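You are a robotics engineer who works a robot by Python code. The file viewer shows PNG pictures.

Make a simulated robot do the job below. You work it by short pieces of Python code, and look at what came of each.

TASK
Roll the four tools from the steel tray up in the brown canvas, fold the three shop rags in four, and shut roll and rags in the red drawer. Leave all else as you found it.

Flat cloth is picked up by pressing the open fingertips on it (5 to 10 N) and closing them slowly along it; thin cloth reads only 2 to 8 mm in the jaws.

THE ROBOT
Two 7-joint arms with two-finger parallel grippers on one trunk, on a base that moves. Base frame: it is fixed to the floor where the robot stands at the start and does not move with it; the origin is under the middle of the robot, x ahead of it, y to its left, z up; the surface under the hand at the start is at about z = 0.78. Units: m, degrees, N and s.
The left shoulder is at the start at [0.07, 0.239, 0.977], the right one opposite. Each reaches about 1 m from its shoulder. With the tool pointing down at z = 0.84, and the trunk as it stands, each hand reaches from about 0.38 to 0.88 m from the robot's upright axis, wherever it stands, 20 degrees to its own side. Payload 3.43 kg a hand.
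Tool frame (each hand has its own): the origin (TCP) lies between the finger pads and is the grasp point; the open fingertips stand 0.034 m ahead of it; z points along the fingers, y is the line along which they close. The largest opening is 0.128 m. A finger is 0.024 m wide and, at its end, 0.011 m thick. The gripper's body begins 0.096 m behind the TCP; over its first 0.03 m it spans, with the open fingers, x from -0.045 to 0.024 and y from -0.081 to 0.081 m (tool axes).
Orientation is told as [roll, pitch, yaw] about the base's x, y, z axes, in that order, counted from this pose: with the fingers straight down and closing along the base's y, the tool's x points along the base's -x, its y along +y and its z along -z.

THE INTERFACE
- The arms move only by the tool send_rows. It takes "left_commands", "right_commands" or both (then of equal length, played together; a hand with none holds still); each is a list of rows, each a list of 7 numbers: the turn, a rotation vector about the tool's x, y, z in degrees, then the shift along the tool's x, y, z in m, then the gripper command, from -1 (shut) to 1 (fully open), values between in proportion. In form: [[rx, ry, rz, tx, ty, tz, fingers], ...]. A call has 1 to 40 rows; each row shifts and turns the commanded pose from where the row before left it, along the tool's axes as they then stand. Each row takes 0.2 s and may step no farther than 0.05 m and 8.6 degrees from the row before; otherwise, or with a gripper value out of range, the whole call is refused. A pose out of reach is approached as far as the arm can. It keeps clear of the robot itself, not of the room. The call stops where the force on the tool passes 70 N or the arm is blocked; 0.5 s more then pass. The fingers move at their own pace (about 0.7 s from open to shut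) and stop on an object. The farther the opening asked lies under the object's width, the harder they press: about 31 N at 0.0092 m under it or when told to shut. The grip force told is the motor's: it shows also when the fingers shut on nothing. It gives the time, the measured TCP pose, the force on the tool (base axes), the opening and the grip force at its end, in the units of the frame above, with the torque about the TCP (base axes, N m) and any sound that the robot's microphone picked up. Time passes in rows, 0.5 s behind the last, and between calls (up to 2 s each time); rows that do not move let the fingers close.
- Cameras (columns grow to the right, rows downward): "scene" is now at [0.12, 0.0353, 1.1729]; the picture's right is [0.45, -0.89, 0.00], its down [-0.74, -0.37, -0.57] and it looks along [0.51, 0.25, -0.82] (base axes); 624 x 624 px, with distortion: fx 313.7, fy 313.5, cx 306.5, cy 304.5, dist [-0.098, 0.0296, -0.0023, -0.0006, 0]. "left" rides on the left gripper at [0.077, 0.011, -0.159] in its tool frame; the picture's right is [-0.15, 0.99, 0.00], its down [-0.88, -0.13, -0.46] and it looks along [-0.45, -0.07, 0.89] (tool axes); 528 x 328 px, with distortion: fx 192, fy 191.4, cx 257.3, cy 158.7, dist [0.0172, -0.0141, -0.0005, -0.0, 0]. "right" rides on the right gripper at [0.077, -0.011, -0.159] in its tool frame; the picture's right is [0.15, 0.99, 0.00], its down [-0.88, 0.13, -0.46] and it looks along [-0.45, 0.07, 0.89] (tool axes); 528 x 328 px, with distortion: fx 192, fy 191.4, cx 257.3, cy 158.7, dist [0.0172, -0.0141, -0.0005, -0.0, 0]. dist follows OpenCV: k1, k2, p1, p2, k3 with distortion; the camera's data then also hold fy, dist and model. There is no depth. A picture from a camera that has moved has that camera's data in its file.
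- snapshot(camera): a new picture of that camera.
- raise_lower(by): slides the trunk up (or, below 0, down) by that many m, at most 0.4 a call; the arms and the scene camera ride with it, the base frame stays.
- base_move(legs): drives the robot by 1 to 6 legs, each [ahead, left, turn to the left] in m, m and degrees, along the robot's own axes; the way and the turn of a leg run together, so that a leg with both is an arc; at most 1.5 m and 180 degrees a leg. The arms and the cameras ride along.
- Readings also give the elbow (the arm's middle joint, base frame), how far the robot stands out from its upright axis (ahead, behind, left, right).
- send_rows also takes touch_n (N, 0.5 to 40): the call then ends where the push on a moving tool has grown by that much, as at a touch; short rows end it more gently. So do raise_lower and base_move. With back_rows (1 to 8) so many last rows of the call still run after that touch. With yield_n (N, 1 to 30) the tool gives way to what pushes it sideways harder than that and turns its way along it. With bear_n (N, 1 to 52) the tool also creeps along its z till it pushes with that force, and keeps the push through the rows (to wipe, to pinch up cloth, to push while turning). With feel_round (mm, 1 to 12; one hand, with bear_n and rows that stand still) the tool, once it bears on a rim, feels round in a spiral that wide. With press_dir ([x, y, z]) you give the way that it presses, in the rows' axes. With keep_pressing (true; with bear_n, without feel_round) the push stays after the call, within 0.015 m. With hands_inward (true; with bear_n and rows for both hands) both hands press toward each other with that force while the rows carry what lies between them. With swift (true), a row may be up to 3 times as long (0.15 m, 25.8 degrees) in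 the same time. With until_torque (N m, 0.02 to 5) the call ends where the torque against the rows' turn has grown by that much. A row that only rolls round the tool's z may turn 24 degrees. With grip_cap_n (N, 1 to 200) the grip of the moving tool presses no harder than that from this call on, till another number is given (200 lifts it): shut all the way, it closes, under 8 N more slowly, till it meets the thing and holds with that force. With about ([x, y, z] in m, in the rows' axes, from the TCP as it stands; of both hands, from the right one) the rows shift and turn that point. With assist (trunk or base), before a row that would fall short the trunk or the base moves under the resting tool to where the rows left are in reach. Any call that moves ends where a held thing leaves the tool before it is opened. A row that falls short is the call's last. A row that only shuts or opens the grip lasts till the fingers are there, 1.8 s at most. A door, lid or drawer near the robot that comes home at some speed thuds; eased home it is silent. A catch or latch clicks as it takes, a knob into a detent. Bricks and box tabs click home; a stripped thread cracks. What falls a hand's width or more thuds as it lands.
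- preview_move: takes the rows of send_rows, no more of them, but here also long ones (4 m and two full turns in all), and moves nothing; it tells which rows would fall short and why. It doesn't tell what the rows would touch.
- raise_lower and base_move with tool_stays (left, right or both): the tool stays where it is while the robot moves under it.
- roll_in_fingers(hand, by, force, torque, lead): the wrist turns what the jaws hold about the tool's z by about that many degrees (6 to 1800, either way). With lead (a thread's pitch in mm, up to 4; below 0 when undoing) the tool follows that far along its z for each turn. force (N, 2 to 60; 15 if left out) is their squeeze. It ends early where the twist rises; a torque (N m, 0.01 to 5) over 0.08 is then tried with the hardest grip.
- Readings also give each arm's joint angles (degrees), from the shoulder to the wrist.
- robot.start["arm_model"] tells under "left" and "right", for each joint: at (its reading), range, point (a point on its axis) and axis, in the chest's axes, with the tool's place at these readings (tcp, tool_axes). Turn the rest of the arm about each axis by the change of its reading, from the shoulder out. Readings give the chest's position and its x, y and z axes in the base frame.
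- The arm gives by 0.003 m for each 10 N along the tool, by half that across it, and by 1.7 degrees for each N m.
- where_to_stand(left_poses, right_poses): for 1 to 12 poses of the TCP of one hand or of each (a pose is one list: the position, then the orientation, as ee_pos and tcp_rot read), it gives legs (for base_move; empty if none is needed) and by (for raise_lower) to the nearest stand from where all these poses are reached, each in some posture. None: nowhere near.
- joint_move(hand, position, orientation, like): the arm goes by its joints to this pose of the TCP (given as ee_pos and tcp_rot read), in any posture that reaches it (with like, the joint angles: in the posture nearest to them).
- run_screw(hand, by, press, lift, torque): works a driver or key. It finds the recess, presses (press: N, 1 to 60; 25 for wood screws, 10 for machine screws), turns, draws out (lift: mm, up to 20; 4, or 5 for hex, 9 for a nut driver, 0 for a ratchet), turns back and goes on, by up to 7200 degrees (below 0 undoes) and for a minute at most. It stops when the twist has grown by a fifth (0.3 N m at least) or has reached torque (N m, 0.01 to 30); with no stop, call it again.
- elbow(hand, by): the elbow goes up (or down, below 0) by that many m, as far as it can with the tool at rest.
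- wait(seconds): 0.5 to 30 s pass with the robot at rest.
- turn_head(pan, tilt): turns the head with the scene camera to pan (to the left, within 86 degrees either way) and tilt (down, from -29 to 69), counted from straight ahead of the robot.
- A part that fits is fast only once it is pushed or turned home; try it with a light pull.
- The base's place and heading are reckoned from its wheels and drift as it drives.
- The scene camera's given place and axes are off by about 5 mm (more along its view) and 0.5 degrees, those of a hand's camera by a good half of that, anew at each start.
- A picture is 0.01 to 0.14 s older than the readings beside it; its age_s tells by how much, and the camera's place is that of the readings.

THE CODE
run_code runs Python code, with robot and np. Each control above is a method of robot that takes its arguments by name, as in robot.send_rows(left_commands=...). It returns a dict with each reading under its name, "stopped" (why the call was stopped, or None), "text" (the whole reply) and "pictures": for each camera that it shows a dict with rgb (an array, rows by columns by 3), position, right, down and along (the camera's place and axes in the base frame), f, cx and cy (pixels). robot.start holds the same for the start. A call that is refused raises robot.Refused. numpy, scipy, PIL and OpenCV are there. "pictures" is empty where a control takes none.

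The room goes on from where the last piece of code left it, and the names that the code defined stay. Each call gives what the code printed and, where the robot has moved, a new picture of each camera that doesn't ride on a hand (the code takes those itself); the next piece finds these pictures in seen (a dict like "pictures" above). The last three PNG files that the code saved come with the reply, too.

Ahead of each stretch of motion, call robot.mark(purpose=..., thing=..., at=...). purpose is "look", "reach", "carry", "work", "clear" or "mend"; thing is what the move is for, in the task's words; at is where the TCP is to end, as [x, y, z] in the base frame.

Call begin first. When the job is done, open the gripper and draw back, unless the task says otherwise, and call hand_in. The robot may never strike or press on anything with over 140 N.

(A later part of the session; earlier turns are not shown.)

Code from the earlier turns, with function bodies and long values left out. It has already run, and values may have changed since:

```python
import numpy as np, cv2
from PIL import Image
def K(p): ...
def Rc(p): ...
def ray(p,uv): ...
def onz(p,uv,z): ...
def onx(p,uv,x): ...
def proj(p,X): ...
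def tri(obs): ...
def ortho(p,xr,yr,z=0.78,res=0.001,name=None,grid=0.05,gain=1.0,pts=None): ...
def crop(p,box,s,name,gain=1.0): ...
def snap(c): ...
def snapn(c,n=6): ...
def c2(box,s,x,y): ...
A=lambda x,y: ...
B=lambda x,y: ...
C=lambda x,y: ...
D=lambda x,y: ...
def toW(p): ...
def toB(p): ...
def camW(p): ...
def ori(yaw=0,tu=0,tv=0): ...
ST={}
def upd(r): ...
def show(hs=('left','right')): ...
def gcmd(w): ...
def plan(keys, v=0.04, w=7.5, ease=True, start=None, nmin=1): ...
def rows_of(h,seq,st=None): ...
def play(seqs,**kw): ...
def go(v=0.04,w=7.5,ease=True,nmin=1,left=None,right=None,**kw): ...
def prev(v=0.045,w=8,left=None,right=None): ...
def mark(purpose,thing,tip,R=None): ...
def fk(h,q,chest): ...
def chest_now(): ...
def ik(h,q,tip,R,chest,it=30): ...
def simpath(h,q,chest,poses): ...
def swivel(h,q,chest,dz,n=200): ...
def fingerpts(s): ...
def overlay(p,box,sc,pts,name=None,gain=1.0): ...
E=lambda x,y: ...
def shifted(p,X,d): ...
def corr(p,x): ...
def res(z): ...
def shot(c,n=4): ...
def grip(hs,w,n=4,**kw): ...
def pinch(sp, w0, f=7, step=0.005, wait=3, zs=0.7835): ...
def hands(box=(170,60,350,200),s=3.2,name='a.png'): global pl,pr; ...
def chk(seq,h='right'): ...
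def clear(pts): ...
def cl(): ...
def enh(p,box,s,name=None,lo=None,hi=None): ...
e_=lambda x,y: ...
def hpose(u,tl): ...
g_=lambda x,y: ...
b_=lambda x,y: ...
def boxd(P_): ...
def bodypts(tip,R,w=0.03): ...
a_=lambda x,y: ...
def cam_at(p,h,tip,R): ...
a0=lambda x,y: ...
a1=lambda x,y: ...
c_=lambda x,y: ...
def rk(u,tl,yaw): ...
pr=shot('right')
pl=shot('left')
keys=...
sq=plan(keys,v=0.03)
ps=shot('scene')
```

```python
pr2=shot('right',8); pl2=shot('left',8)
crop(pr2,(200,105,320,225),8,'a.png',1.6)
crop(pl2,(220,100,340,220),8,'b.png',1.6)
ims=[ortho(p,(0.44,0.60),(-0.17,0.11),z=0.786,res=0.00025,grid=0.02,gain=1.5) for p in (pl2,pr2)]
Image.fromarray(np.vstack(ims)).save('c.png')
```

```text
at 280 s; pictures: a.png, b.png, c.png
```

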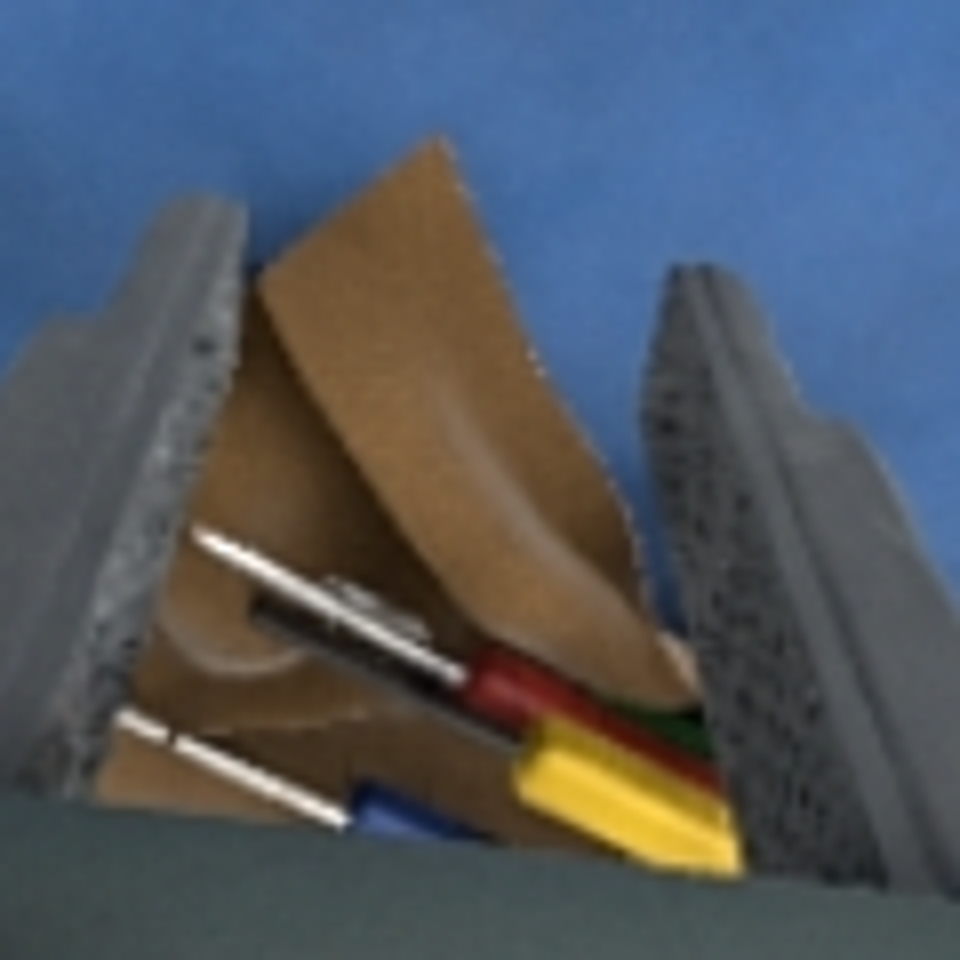

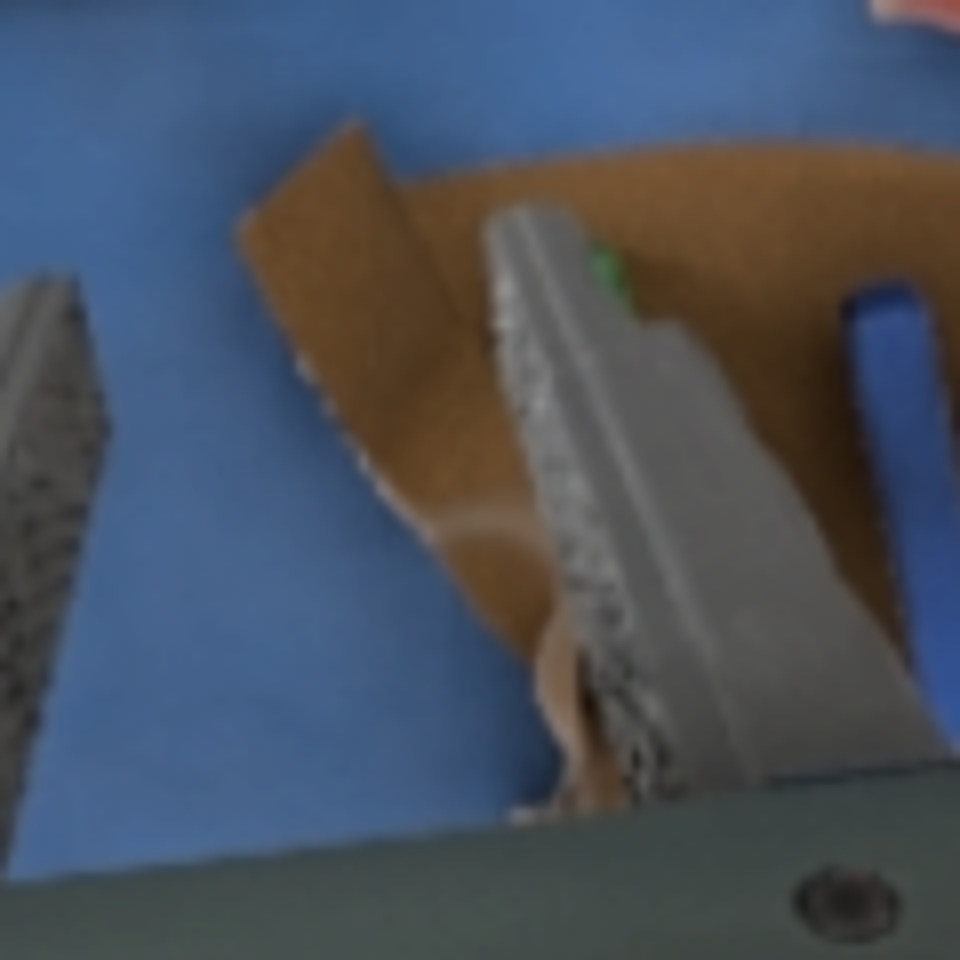

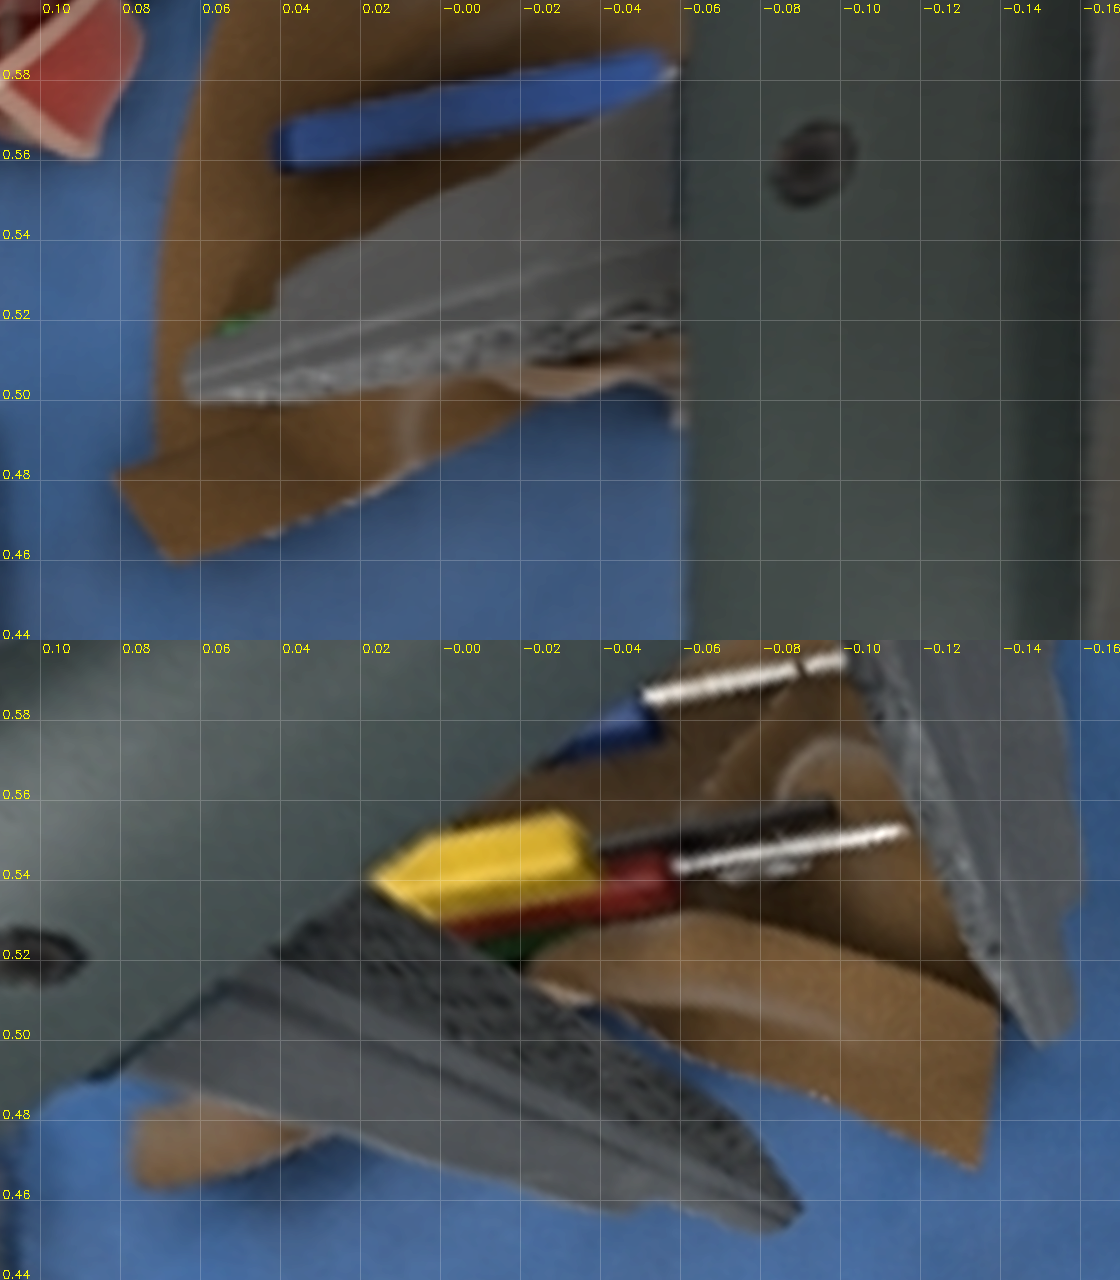

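```python
def cc(o,s,x,y): return (o[0]+(x+0.5)/s-0.5,o[1]+(y+0.5)/s-0.5)
ps8=ps
# earlier far view of the left camera is no longer in pl; use the scene camera and right camera
def sp(p,u,v,z): return tuple(proj(p,np.array([[u,v,z]]))[0])
for nm,a,b in [('Lapex',(pl2,cc((220,100),8,238,235)),(0.4625,0.066)),('Lridge',(pl2,cc((220,100),8,355,120)),(0.477,0.079))]:
    print(nm,tri([a,(ps,sp(ps,b[0],b[1],0.786))]))
for nm,a,b in [('Rapex',(pr2,cc((200,105),8,443,135)),(0.464,-0.129)),('Rridge',(pr2,cc((200,105),8,258,285)),(0.507,-0.143))]:
    print(nm,tri([a,(ps,sp(ps,b[0],b[1],0.786))]))
print('Lapex lr',tri([(pl2,cc((220,100),8,238,235)),(pr2,sp(pr2,0.464,0.073,0.786))]))
```

```text
Lapex (array([0.4603, 0.0667, 0.7888]), [array([0.3, 0.5]), array([-0.2,  0.1])])
Lridge (array([0.4813, 0.0797, 0.7791]), [array([0.3, 0.5]), array([-0.2,  0.1])])
Rapex (array([ 0.4697, -0.1319,  0.777 ]), [array([-0. ,  0.2]), array([0.1, 0.1])])
Rridge (array([ 0.5042, -0.1406,  0.7918]), [array([ 0.1, -1. ]), array([-0.3, -0.4])])
Lapex lr (array([0.4616, 0.0678, 0.7912]), [array([1.1, 0.1]), array([ 0.8, -0.4])])
at 280 s; pictures: none, as the robot has not moved
```

```python
RL=ori(-25); RR=ori(30)
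cL=(0.463,0.0635); cR=(0.478,-0.127)
sq=plan({'left':[([cL[0],cL[1],0.806],RL,0.042)],'right':[([cR[0],cR[1],0.806],RR,0.042)]},v=0.02)
chk(sq['right']); play(sq)
pinch({'left':(cL,RL,0),'right':(cR,RR,0)},0.042,f=7,step=0.007,wait=2)
hands((150,50,370,230),4,'b.png')
```

```text
right clear 0.083 err 0.000 [  90.   34. -122.   97.   85.  -58.   35.]
t 296.0 stopped None
left tip [0.465  0.0647 0.7813] rpy [  0.4  -0.3 -24.7] F [1.1 2.4 6.5] w 0.0038 gf 5.3 q [57.1, 9.5, -76.3, 84.0, 56.3, -93.2, 44.5] el [0.31 0.37 1.05]
right tip [ 0.4775 -0.1265  0.7799] rpy [ 0.   0.  30.1] F [-1.3 -0.7  8.3] w 0.0023 gf 8.2 q [86.6, 34.0, -121.6, 95.3, 82.9, -56.9, 34.6] el [ 0.32 -0.37  1.24]
  > left joints allow a turn about the tool's z of: [220.0, -160.0]
  > right joints allow a turn about the tool's z of: [140.0, -200.0]
at 296 s; pictures: scene, b.png
```

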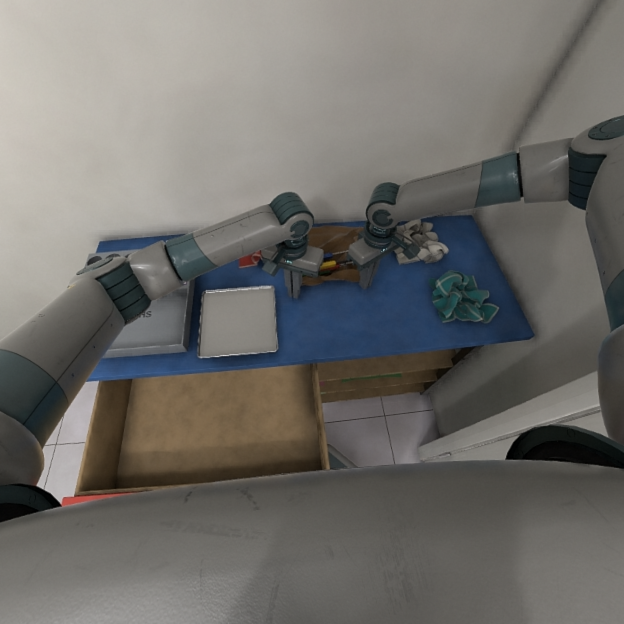

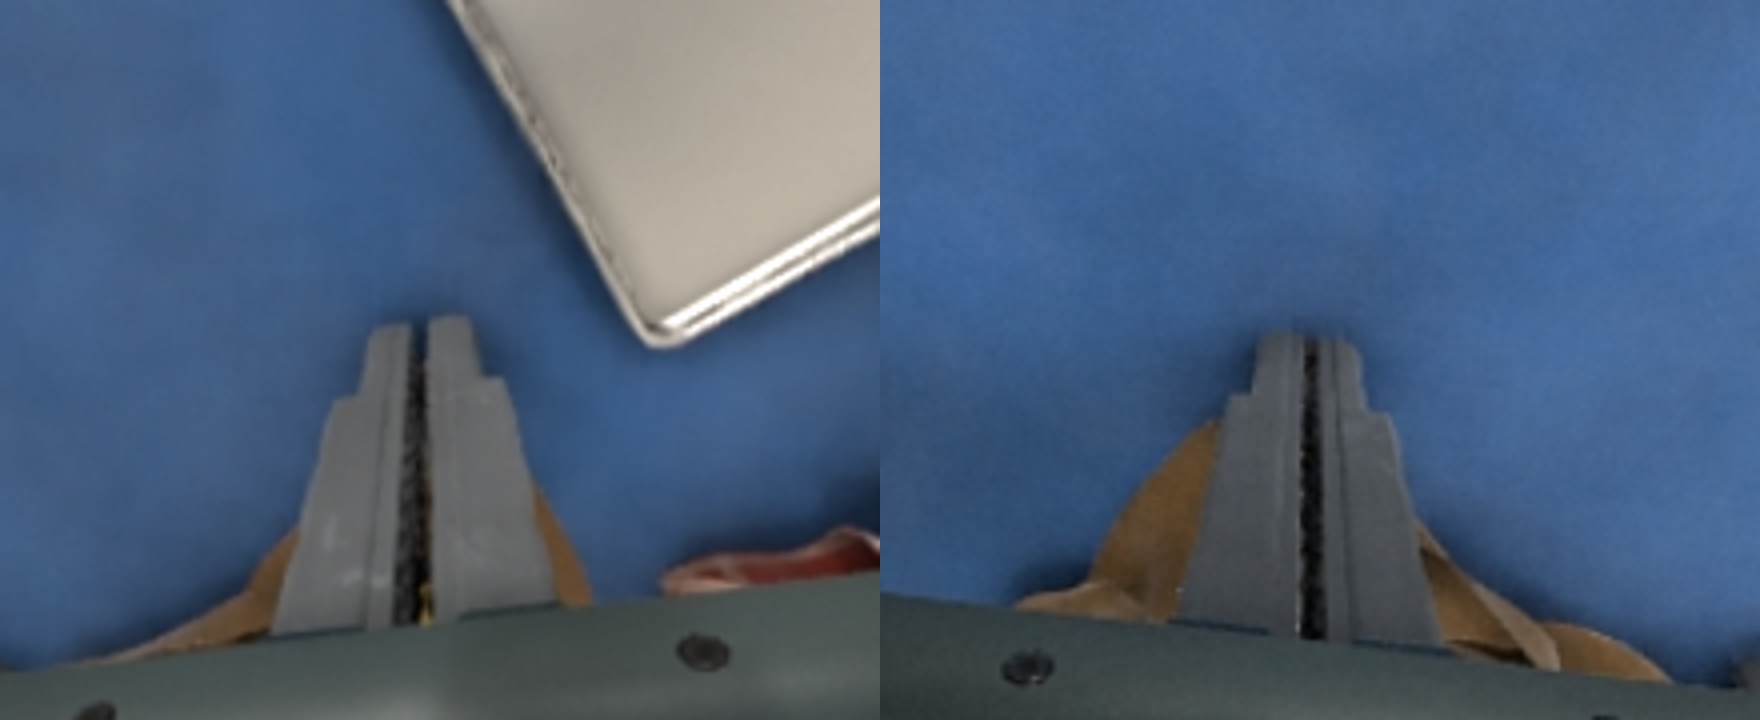

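```python
print(ST['r']['text'][:2500])
ps=shot('scene'); crop(ps,(255,185,420,325),7,'a.png',1.6)
```

```text
time_s: 296.0
left_ee_pos: [0.4692, -0.0048, 0.8153]
left_tcp_rot: [0.4, -0.3, -33.2]
left_contact_force: [1.4, 2.2, 6.5]
left_mean force: [0.61, 1.27, 6.82]
left_torque: [0.07, -0.15, -0.01]
left_grip_width: 0.0038
left_grip_force: 5.3
left_joint angles: [57.1, 9.5, -76.3, 84.0, 56.3, -93.2, 44.5]
left_elbow: [0.365, 0.319, 1.052]
right_ee_pos: [0.4536, -0.1957, 0.8139]
right_tcp_rot: [0.0, 0.0, 21.6]
right_contact_force: [-1.4, -0.5, 8.3]
right_mean force: [-1.01, 0.09, 6.7]
right_torque: [-0.01, -0.03, 0.01]
right_grip_width: 0.0023
right_grip_force: 8.2
right_joint angles: [86.6, 34.0, -121.6, 95.3, 82.9, -56.9, 34.6]
right_elbow: [0.267, -0.409, 1.239]
left joints allow a turn about the tool's z of: [220.0, -160.0]
right joints allow a turn about the tool's z of: [140.0, -200.0]
trunk travel left (down, up): [-0.758, 0.182]
robot x, y, heading: [-0.101, 0.1029, -8.3]
stands out: [0.65, 0.3, 0.35, 0.54]
chest position: [-0.099, 0.1031, 1.278]
chest axes: [[0.9899, -0.1418, -0.0033], [0.1418, 0.9899, 0.0005], [0.0032, -0.0009, 1.0]]
head pan, tilt: [-5.9, 58.1]
at 296 s; pictures: a.png
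```

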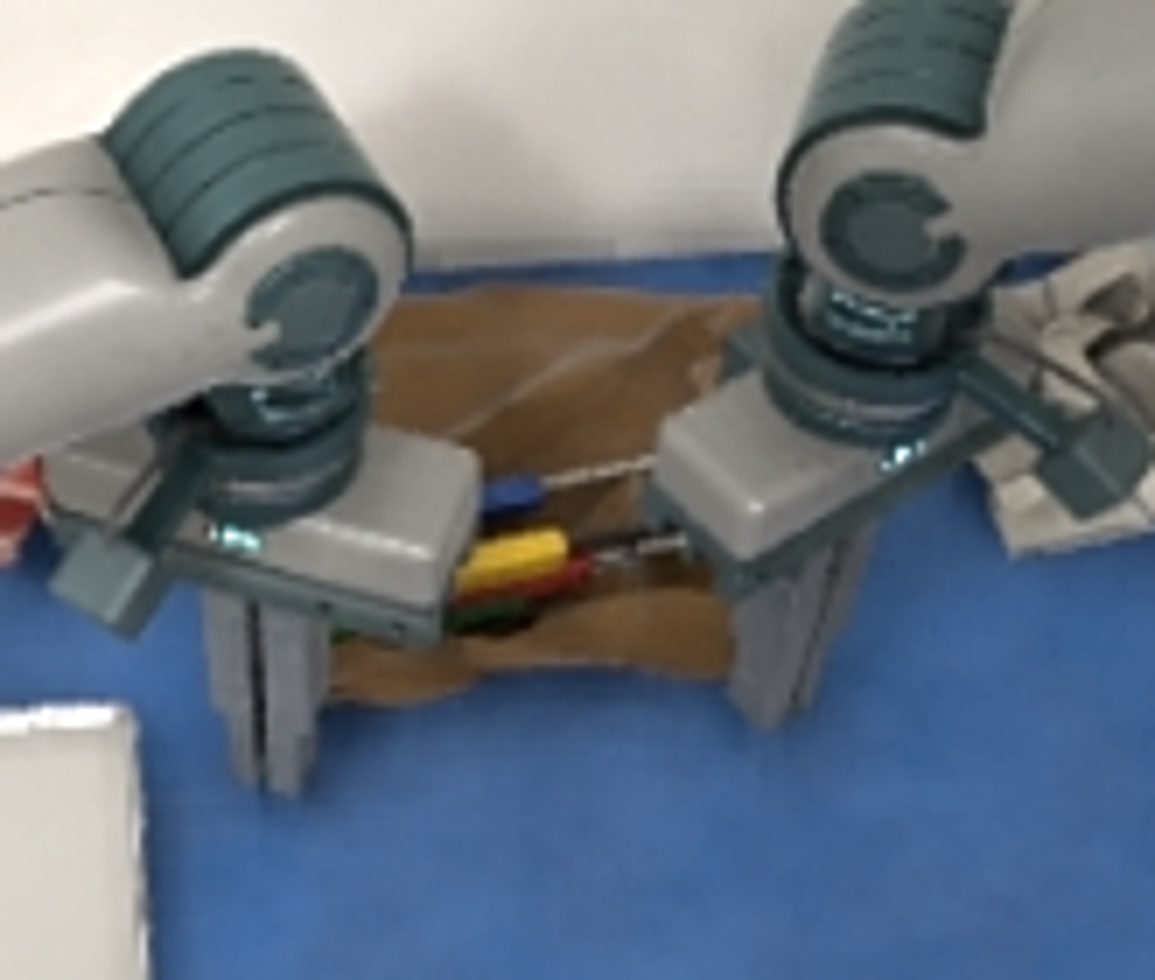

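```python
mark('mend','brown canvas',[0.36,0.078,0.792],ori(-45))
keys={'left':[([0.458,0.068,0.794],ori(-30),0),([0.42,0.076,0.796],ori(-42),0),([0.36,0.078,0.792],ori(-45),0)],
      'right':[([0.468,-0.130,0.794],ori(34),0),([0.424,-0.134,0.796],ori(43),0),([0.36,-0.134,0.792],ori(45),0)]}
sq=plan(keys,v=0.016)
c_,e_=chk(sq['right'])
if c_>0.02:
    play(sq); show(['left','right']); print(cl())
    ps=shot('scene'); ortho(ps,(0.32,0.72),(-0.20,0.12),z=0.786,res=0.0004,grid=0.02,gain=1.6,name='a.png')
    hands((100,50,420,260),2.8,'b.png')
```

```text
right clear 0.044 err 0.000 [  86.   42. -123.  118.   69.  -61.   38.]
t 298.5 stopped None
left tip [0.3586 0.0775 0.7895] rpy [ -0.5   0.  -45.2] F [ 0.8 -1.5  0.1] w 0.0019 gf 31.1 q [54.3, 15.3, -80.6, 105.3, 56.6, -97.0, 39.2] el [0.3  0.41 1.04]
right tip [ 0.3597 -0.1339  0.7893] rpy [ 0.3  0.1 44.7] F [0.5 0.5 0.2] w 0.0023 gf 8.8 q [87.9, 41.1, -125.5, 117.9, 69.0, -58.7, 39.0] el [ 0.29 -0.41  1.25]
  > left joints allow a turn about the tool's z of: [230.0, -150.0]
  > right joints allow a turn about the tool's z of: [140.0, -220.0]
clear now 0.046 stands out [0.54, 0.3, 0.38, 0.58] chest [-0.1124  0.0867  1.2774]
0.04643603209939336
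at 299 s; pictures: scene, a.png, b.png
```

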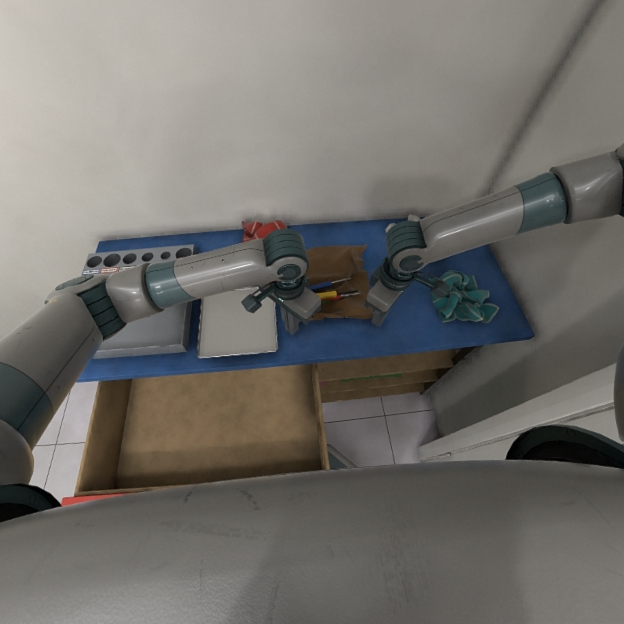

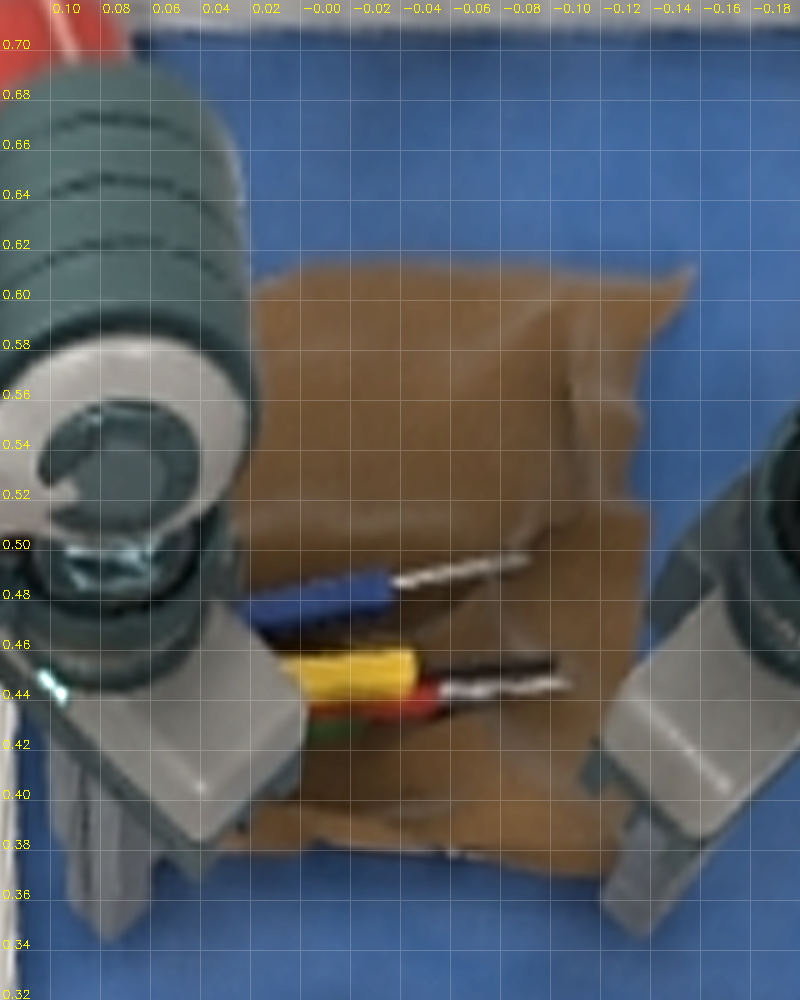

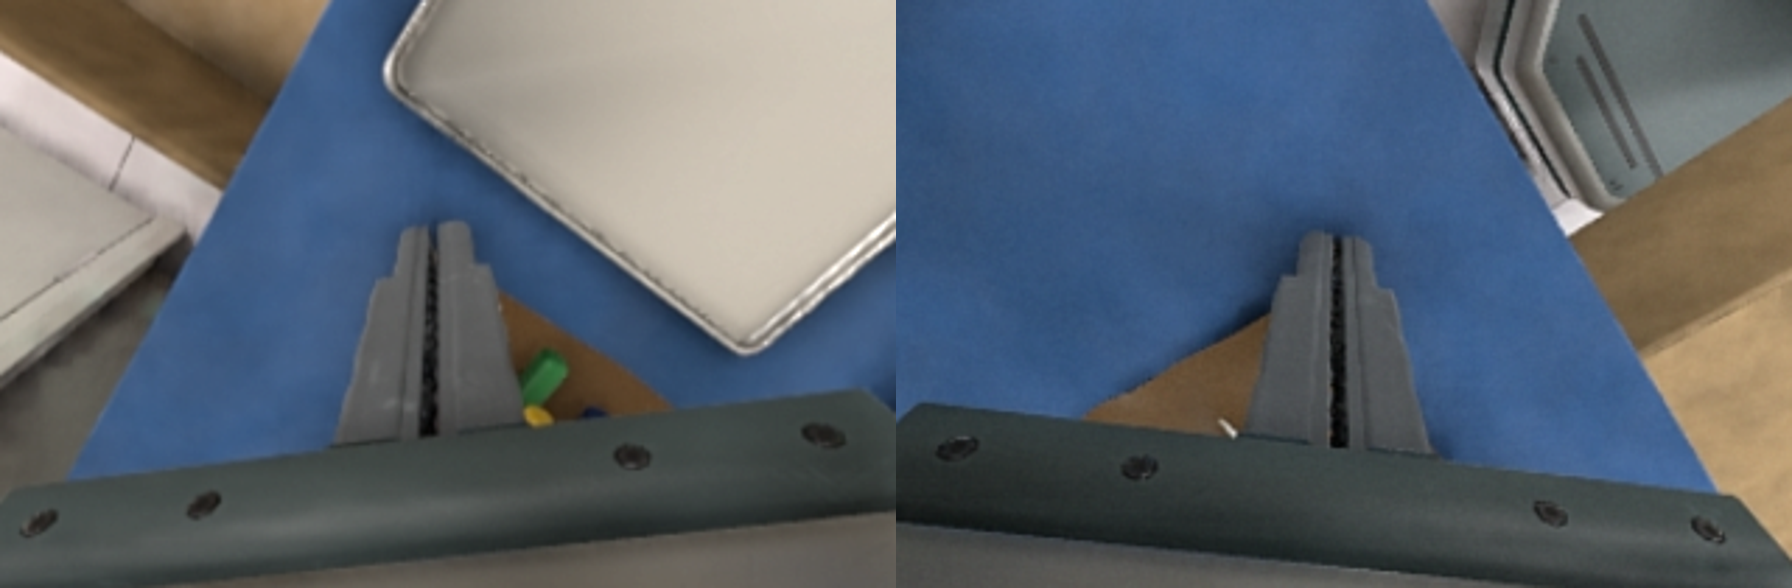

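```python
ps=shot('scene',10)
crop(ps,(290,235,385,330),11,'a.png',1.8)
crop(pl,(250,120,370,220),9,'b.png',1.8)
crop(pr,(150,130,270,220),9,'c.png',1.8)
```

```text
at 299 s; pictures: a.png, b.png, c.png
```

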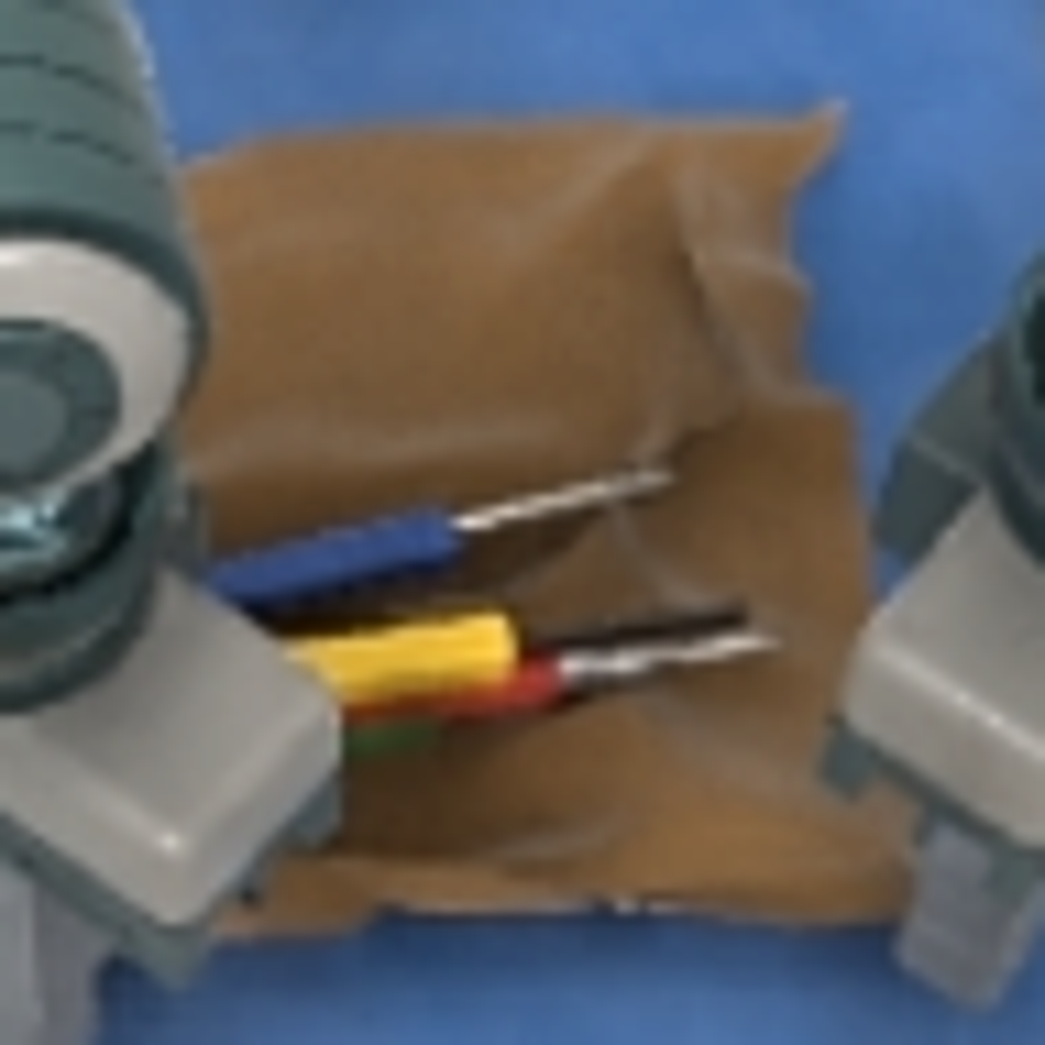

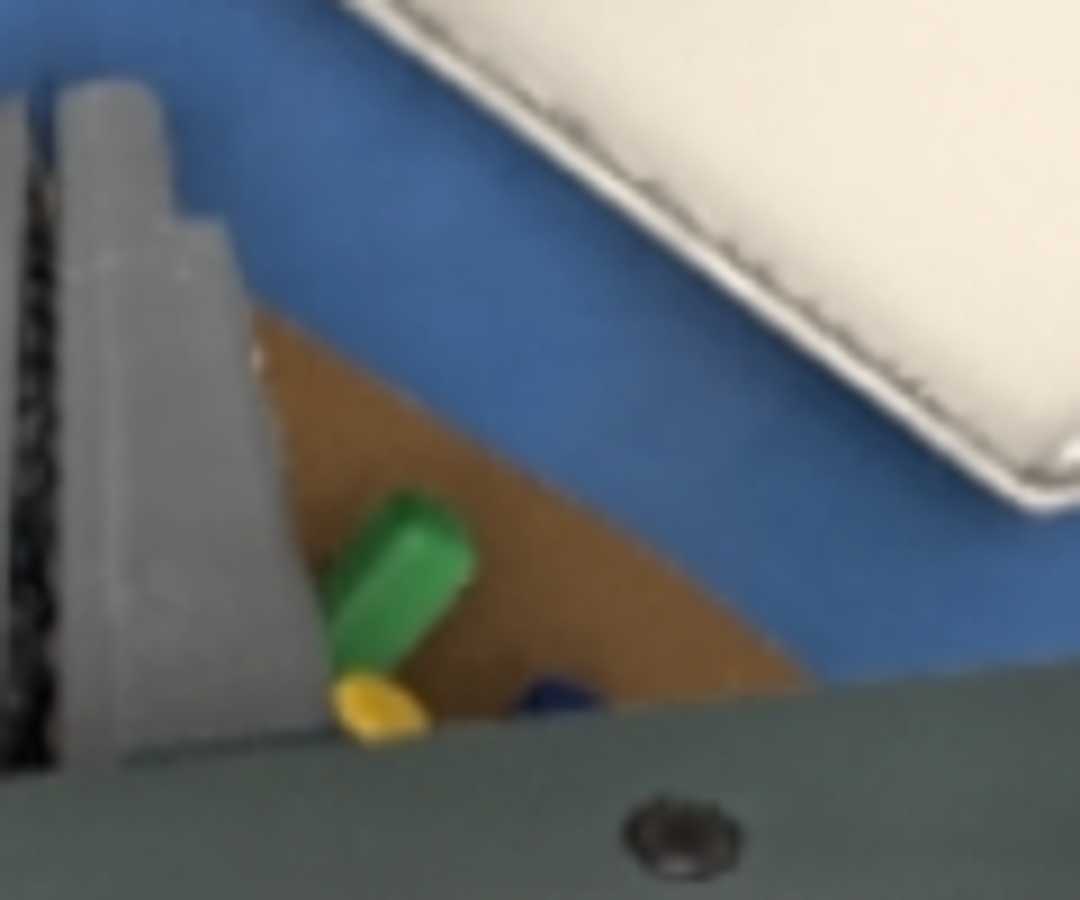

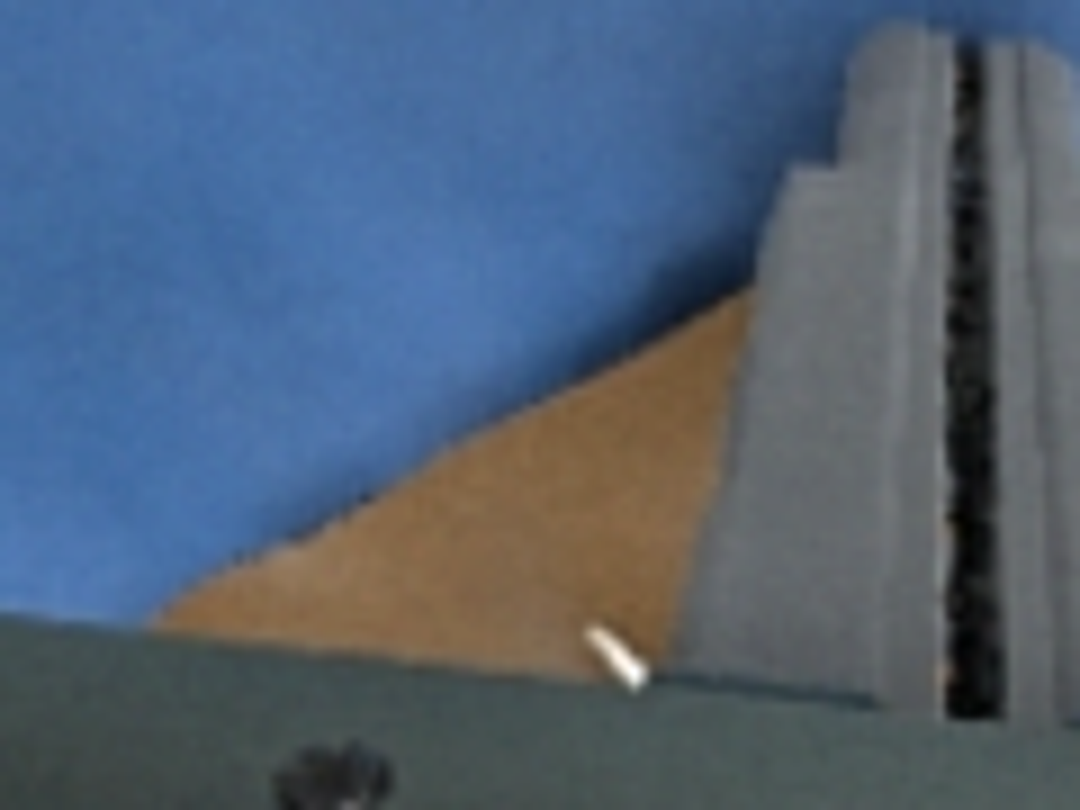

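```python
mark('mend','tools',[0.475,0.0,0.86],ori(-90))
keys={'left':[([0.358,0.080,0.791],ori(-45),0.026),([0.36,0.08,0.825],ori(-52),0.035),([0.41,0.045,0.865],ori(-75),0.035),([0.465,0.0,0.862],ori(-85),0.035)],
      'right':[([0.358,-0.136,0.791],ori(45),0.026),([0.36,-0.14,0.825],ori(45),0.04),([0.37,-0.152,0.85],ori(48),0.05),([0.375,-0.158,0.86],ori(50),0.05)]}
sq=plan(keys,v=0.03)
c_,e_=chk(sq['right'])
if c_>0.02:
    play(sq); show(['left','right']); print(cl())
    ps=shot('scene'); ortho(ps,(0.32,0.66),(-0.20,0.12),z=0.786,res=0.0004,grid=0.02,gain=1.6,name='a.png')
    hands((140,60,390,240),3.6,'b.png')
```

```text
right clear 0.018 err 0.000 [  95.   46. -122.  120.   77.  -64.   27.]
at 299 s; pictures: none, as the robot has not moved
```

```python
keys['right']=[([0.358,-0.136,0.791],ori(45),0.026),([0.362,-0.137,0.825],ori(48),0.04),([0.38,-0.14,0.85],ori(62),0.05),([0.39,-0.142,0.855],ori(70),0.05)]
sq=plan(keys,v=0.03)
c_,e_=chk(sq['right'])
if c_>0.02:
    play(sq); show(['left','right']); print(cl())
    ps=shot('scene'); ortho(ps,(0.32,0.66),(-0.20,0.12),z=0.786,res=0.0004,grid=0.02,gain=1.6,name='a.png')
    hands((140,60,390,240),3.6,'b.png')
```

```text
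right clear 0.036 err 0.000 [  95.   43. -123.  117.   79.  -62.    7.]
t 300.9 stopped None
left tip [0.4651 0.0002 0.8623] rpy [  0.2   0.  -85. ] F [-0.3 -0.1 -0.5] w 0.0338 gf 0.0 q [68.4, 3.2, -81.2, 82.7, 67.2, -94.0, -8.4] el [0.35 0.32 1.12]
right tip [ 0.3901 -0.1425  0.8557] rpy [-0.2  0.  70. ] F [-0.3  0.4  0.5] w 0.0498 gf 0.1 q [95.1, 43.2, -122.7, 118.3, 78.3, -62.7, 7.3] el [ 0.29 -0.42  1.29]
  > left joints allow a turn about the tool's z of: [160.0, -190.0]
  > right joints allow a turn about the tool's z of: [170.0, -180.0]
clear now 0.034 stands out [0.65, 0.3, 0.31, 0.6] chest [-0.112   0.0861  1.2766]
0.03396269390875535
at 301 s; pictures: scene, a.png, b.png
```

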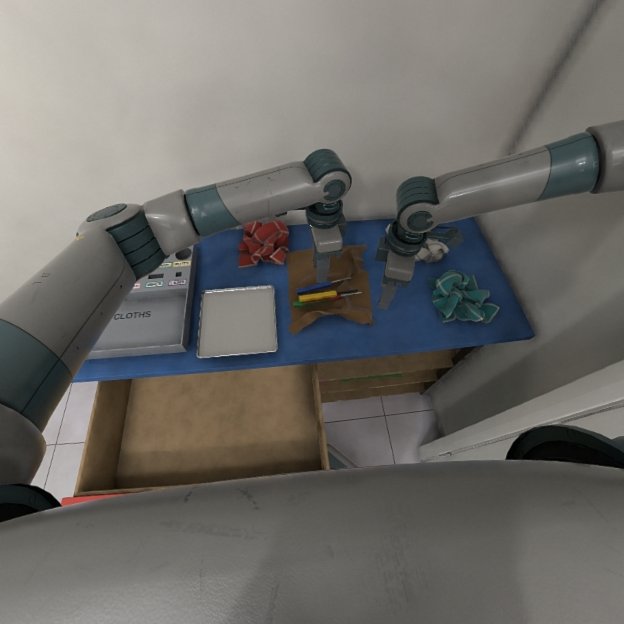

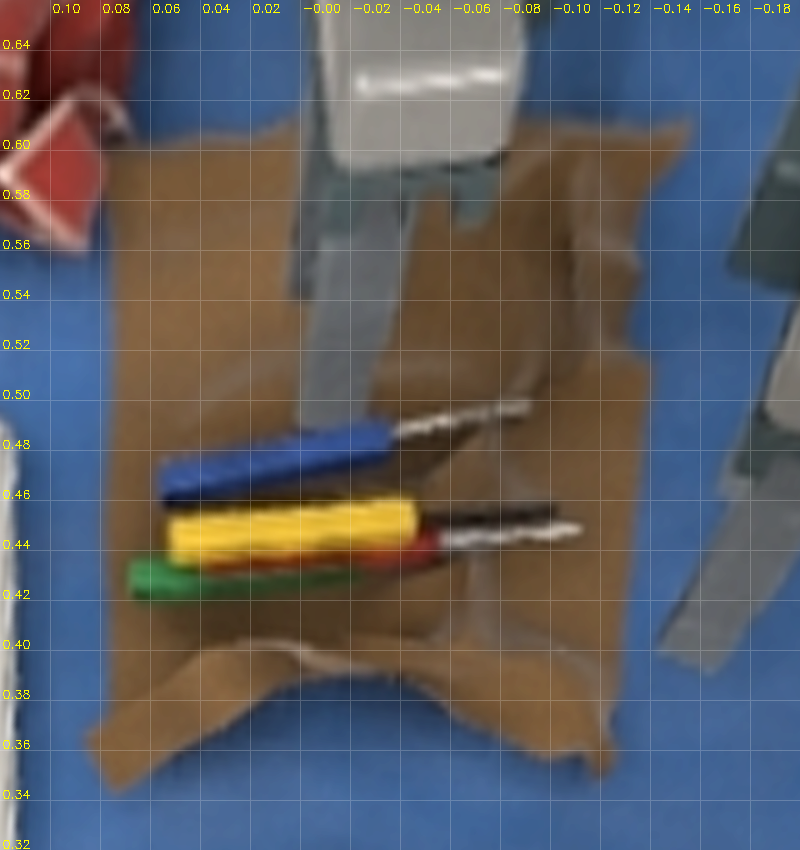

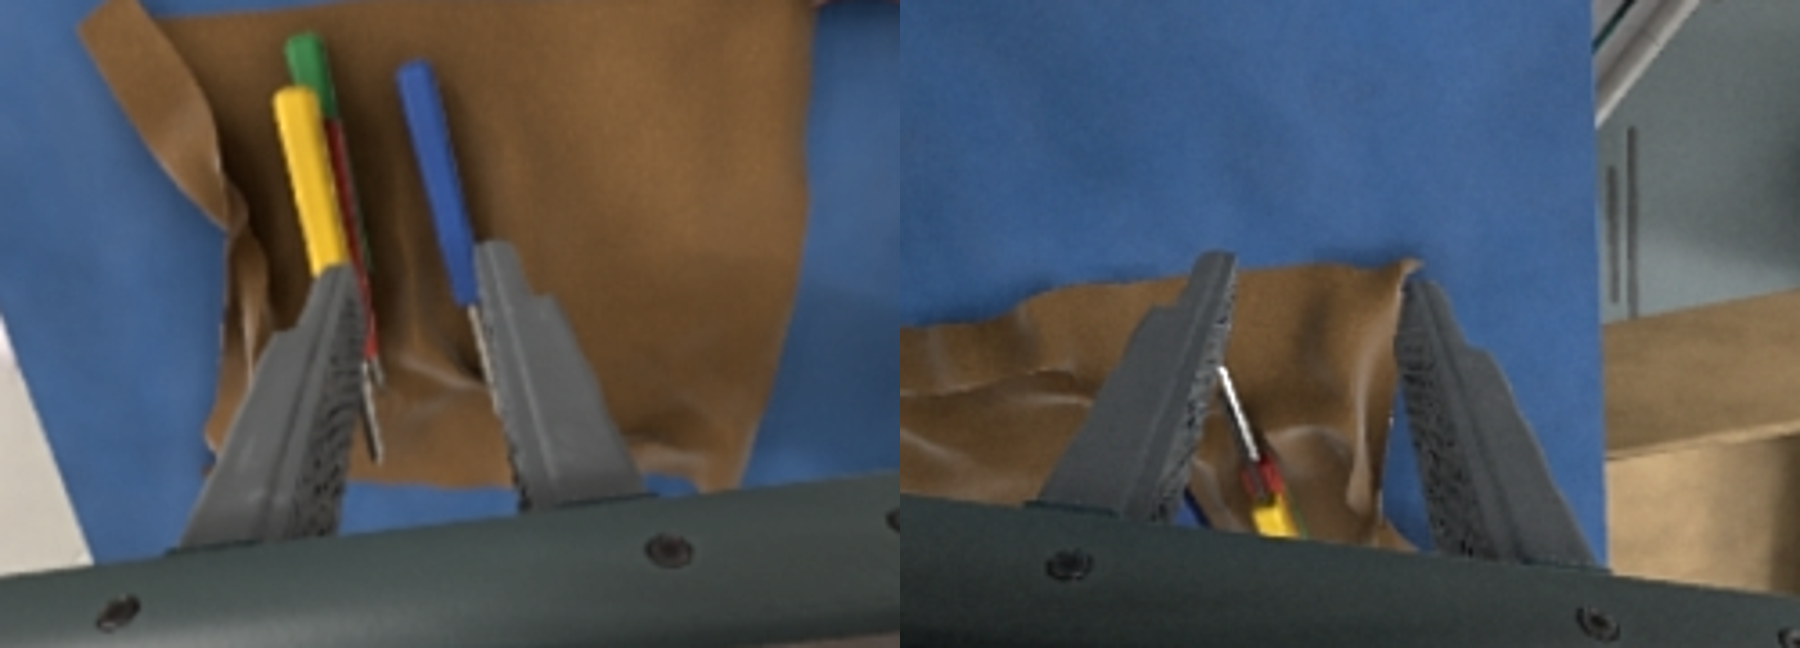

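```python
pl=shot('left',8); ps=shot('scene',8)
crop(pl,(190,55,310,195),7.5,'a.png',1.4)
crop(ps,(285,272,370,317),13,'b.png',1.5)
print(pl['position'],ps['position'])
```

```text
[0.4697 0.0762 1.0527] [0.0139 0.0767 1.4655]
at 301 s; pictures: a.png, b.png
```

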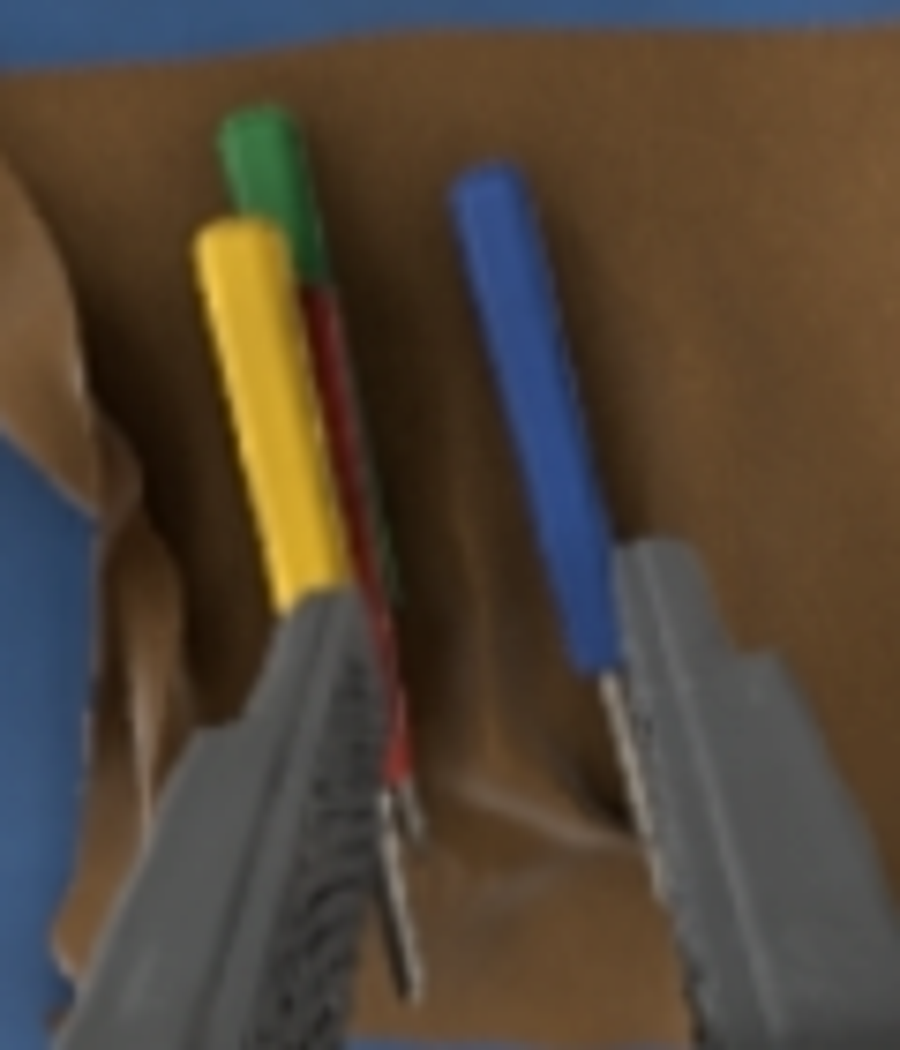

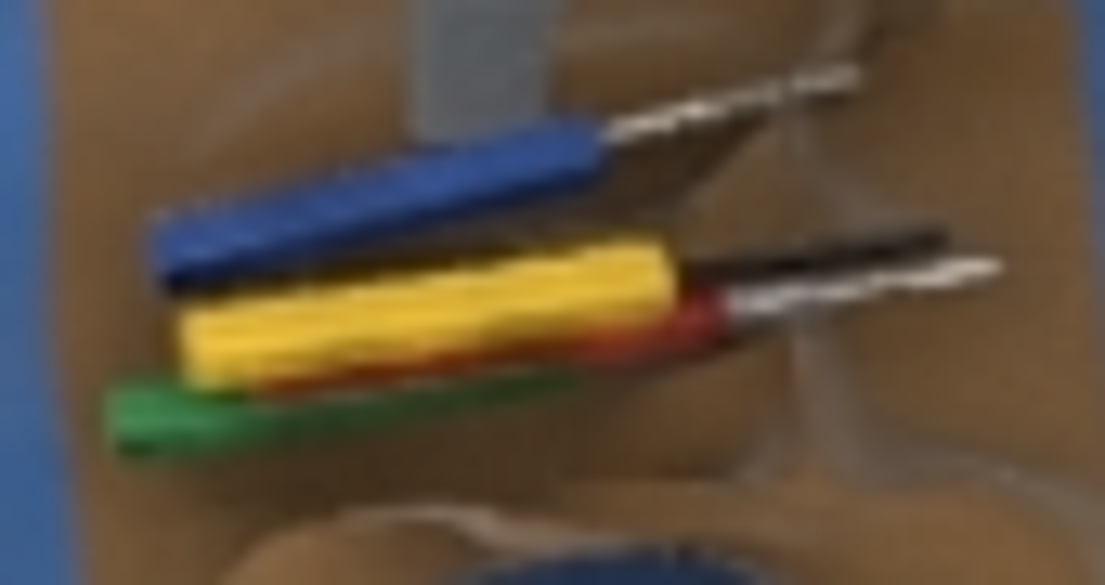

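```python
A=lambda x,y:(pl,c2((190,55),7.5,x,y)); B=lambda x,y:(ps,c2((285,272),13,x,y))
for nm,a,b in [('blue end',A(485,172),B(155,250)),('blue neck',A(605,672),B(602,140)),('green end',A(257,113),B(108,415)),('yellow end',A(238,225),B(183,348)),('red neck',A(390,790),B(725,303)),('red tip',A(420,995),B(1000,265)),('yel tip',A(405,1000),B(948,238))]:
    X,e=tri([a,b]); print(nm,X.round(4),e)
for z in (0.790,0.797): print(onz(pl,A(485,172)[1],z),onz(pl,A(605,672)[1],z),onz(pl,A(257,113)[1],z))
print(onz(pl,A(238,225)[1],0.823),onz(pl,A(312,600)[1],0.823),onz(pl,A(320,290)[1],0.805))
```

```text
blue end [0.466  0.0563 0.7886] [array([0. , 0.2]), array([-0.1,  0. ])]
blue neck [ 0.4834 -0.0361  0.7898] [array([0.1, 0.1]), array([-0.1,  0. ])]
green end [0.4288 0.068  0.788 ] [array([-0. , -0.1]), array([ 0.1, -0. ])]
yellow end [0.4273 0.0532 0.8124] [array([-0. , -0.1]), array([ 0., -0.])]
red neck [ 0.4388 -0.0549  0.7962] [array([-0.3, -0.6]), array([ 0.3, -0.2])]
red tip [ 0.4411 -0.1084  0.7958] [array([0.4, 0.8]), array([-0.4,  0.4])]
yel tip [ 0.4392 -0.0964  0.8118] [array([-0., -0.]), array([ 0., -0.])]
[0.466  0.0567 0.79  ] [ 0.4833 -0.0357  0.79  ] [0.4291 0.0679 0.79  ]
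[0.4661 0.0572 0.797 ] [ 0.483  -0.0328  0.797 ] [0.4302 0.0682 0.797 ]
[0.4292 0.0541 0.823 ] [ 0.4328 -0.0054  0.823 ] [0.4379 0.0417 0.805 ]
at 301 s; pictures: none, as the robot has not moved
```

```python
Ry=ori(-86); Rb=ori(-79.5)
mark('mend','tools',[0.4335,-0.0163,0.812],Ry)
go(left=[([0.436,-0.014,0.84],Ry,0.03),([0.4335,-0.0163,0.812],Ry,0.028)],v=0.025)
go(left=[(None,None,0.0)],nmin=1,grip_cap_n=12); show(['left'])
pl=shot('left'); crop(pl,(200,50,320,190),6,'a.png',1.4)
```

```text
t 303.9 stopped None
left tip [ 0.4336 -0.0167  0.8116] rpy [ -0.1  -0.1 -85.9] F [0.1 0.1 0.1] w 0.0125 gf 11.1 q [64.4, 1.8, -84.9, 83.0, 64.0, -90.6, -6.4] el [0.34 0.31 1.09]
  > left joints allow a turn about the tool's z of: [170.0, -200.0]
at 304 s; pictures: scene, a.png
```

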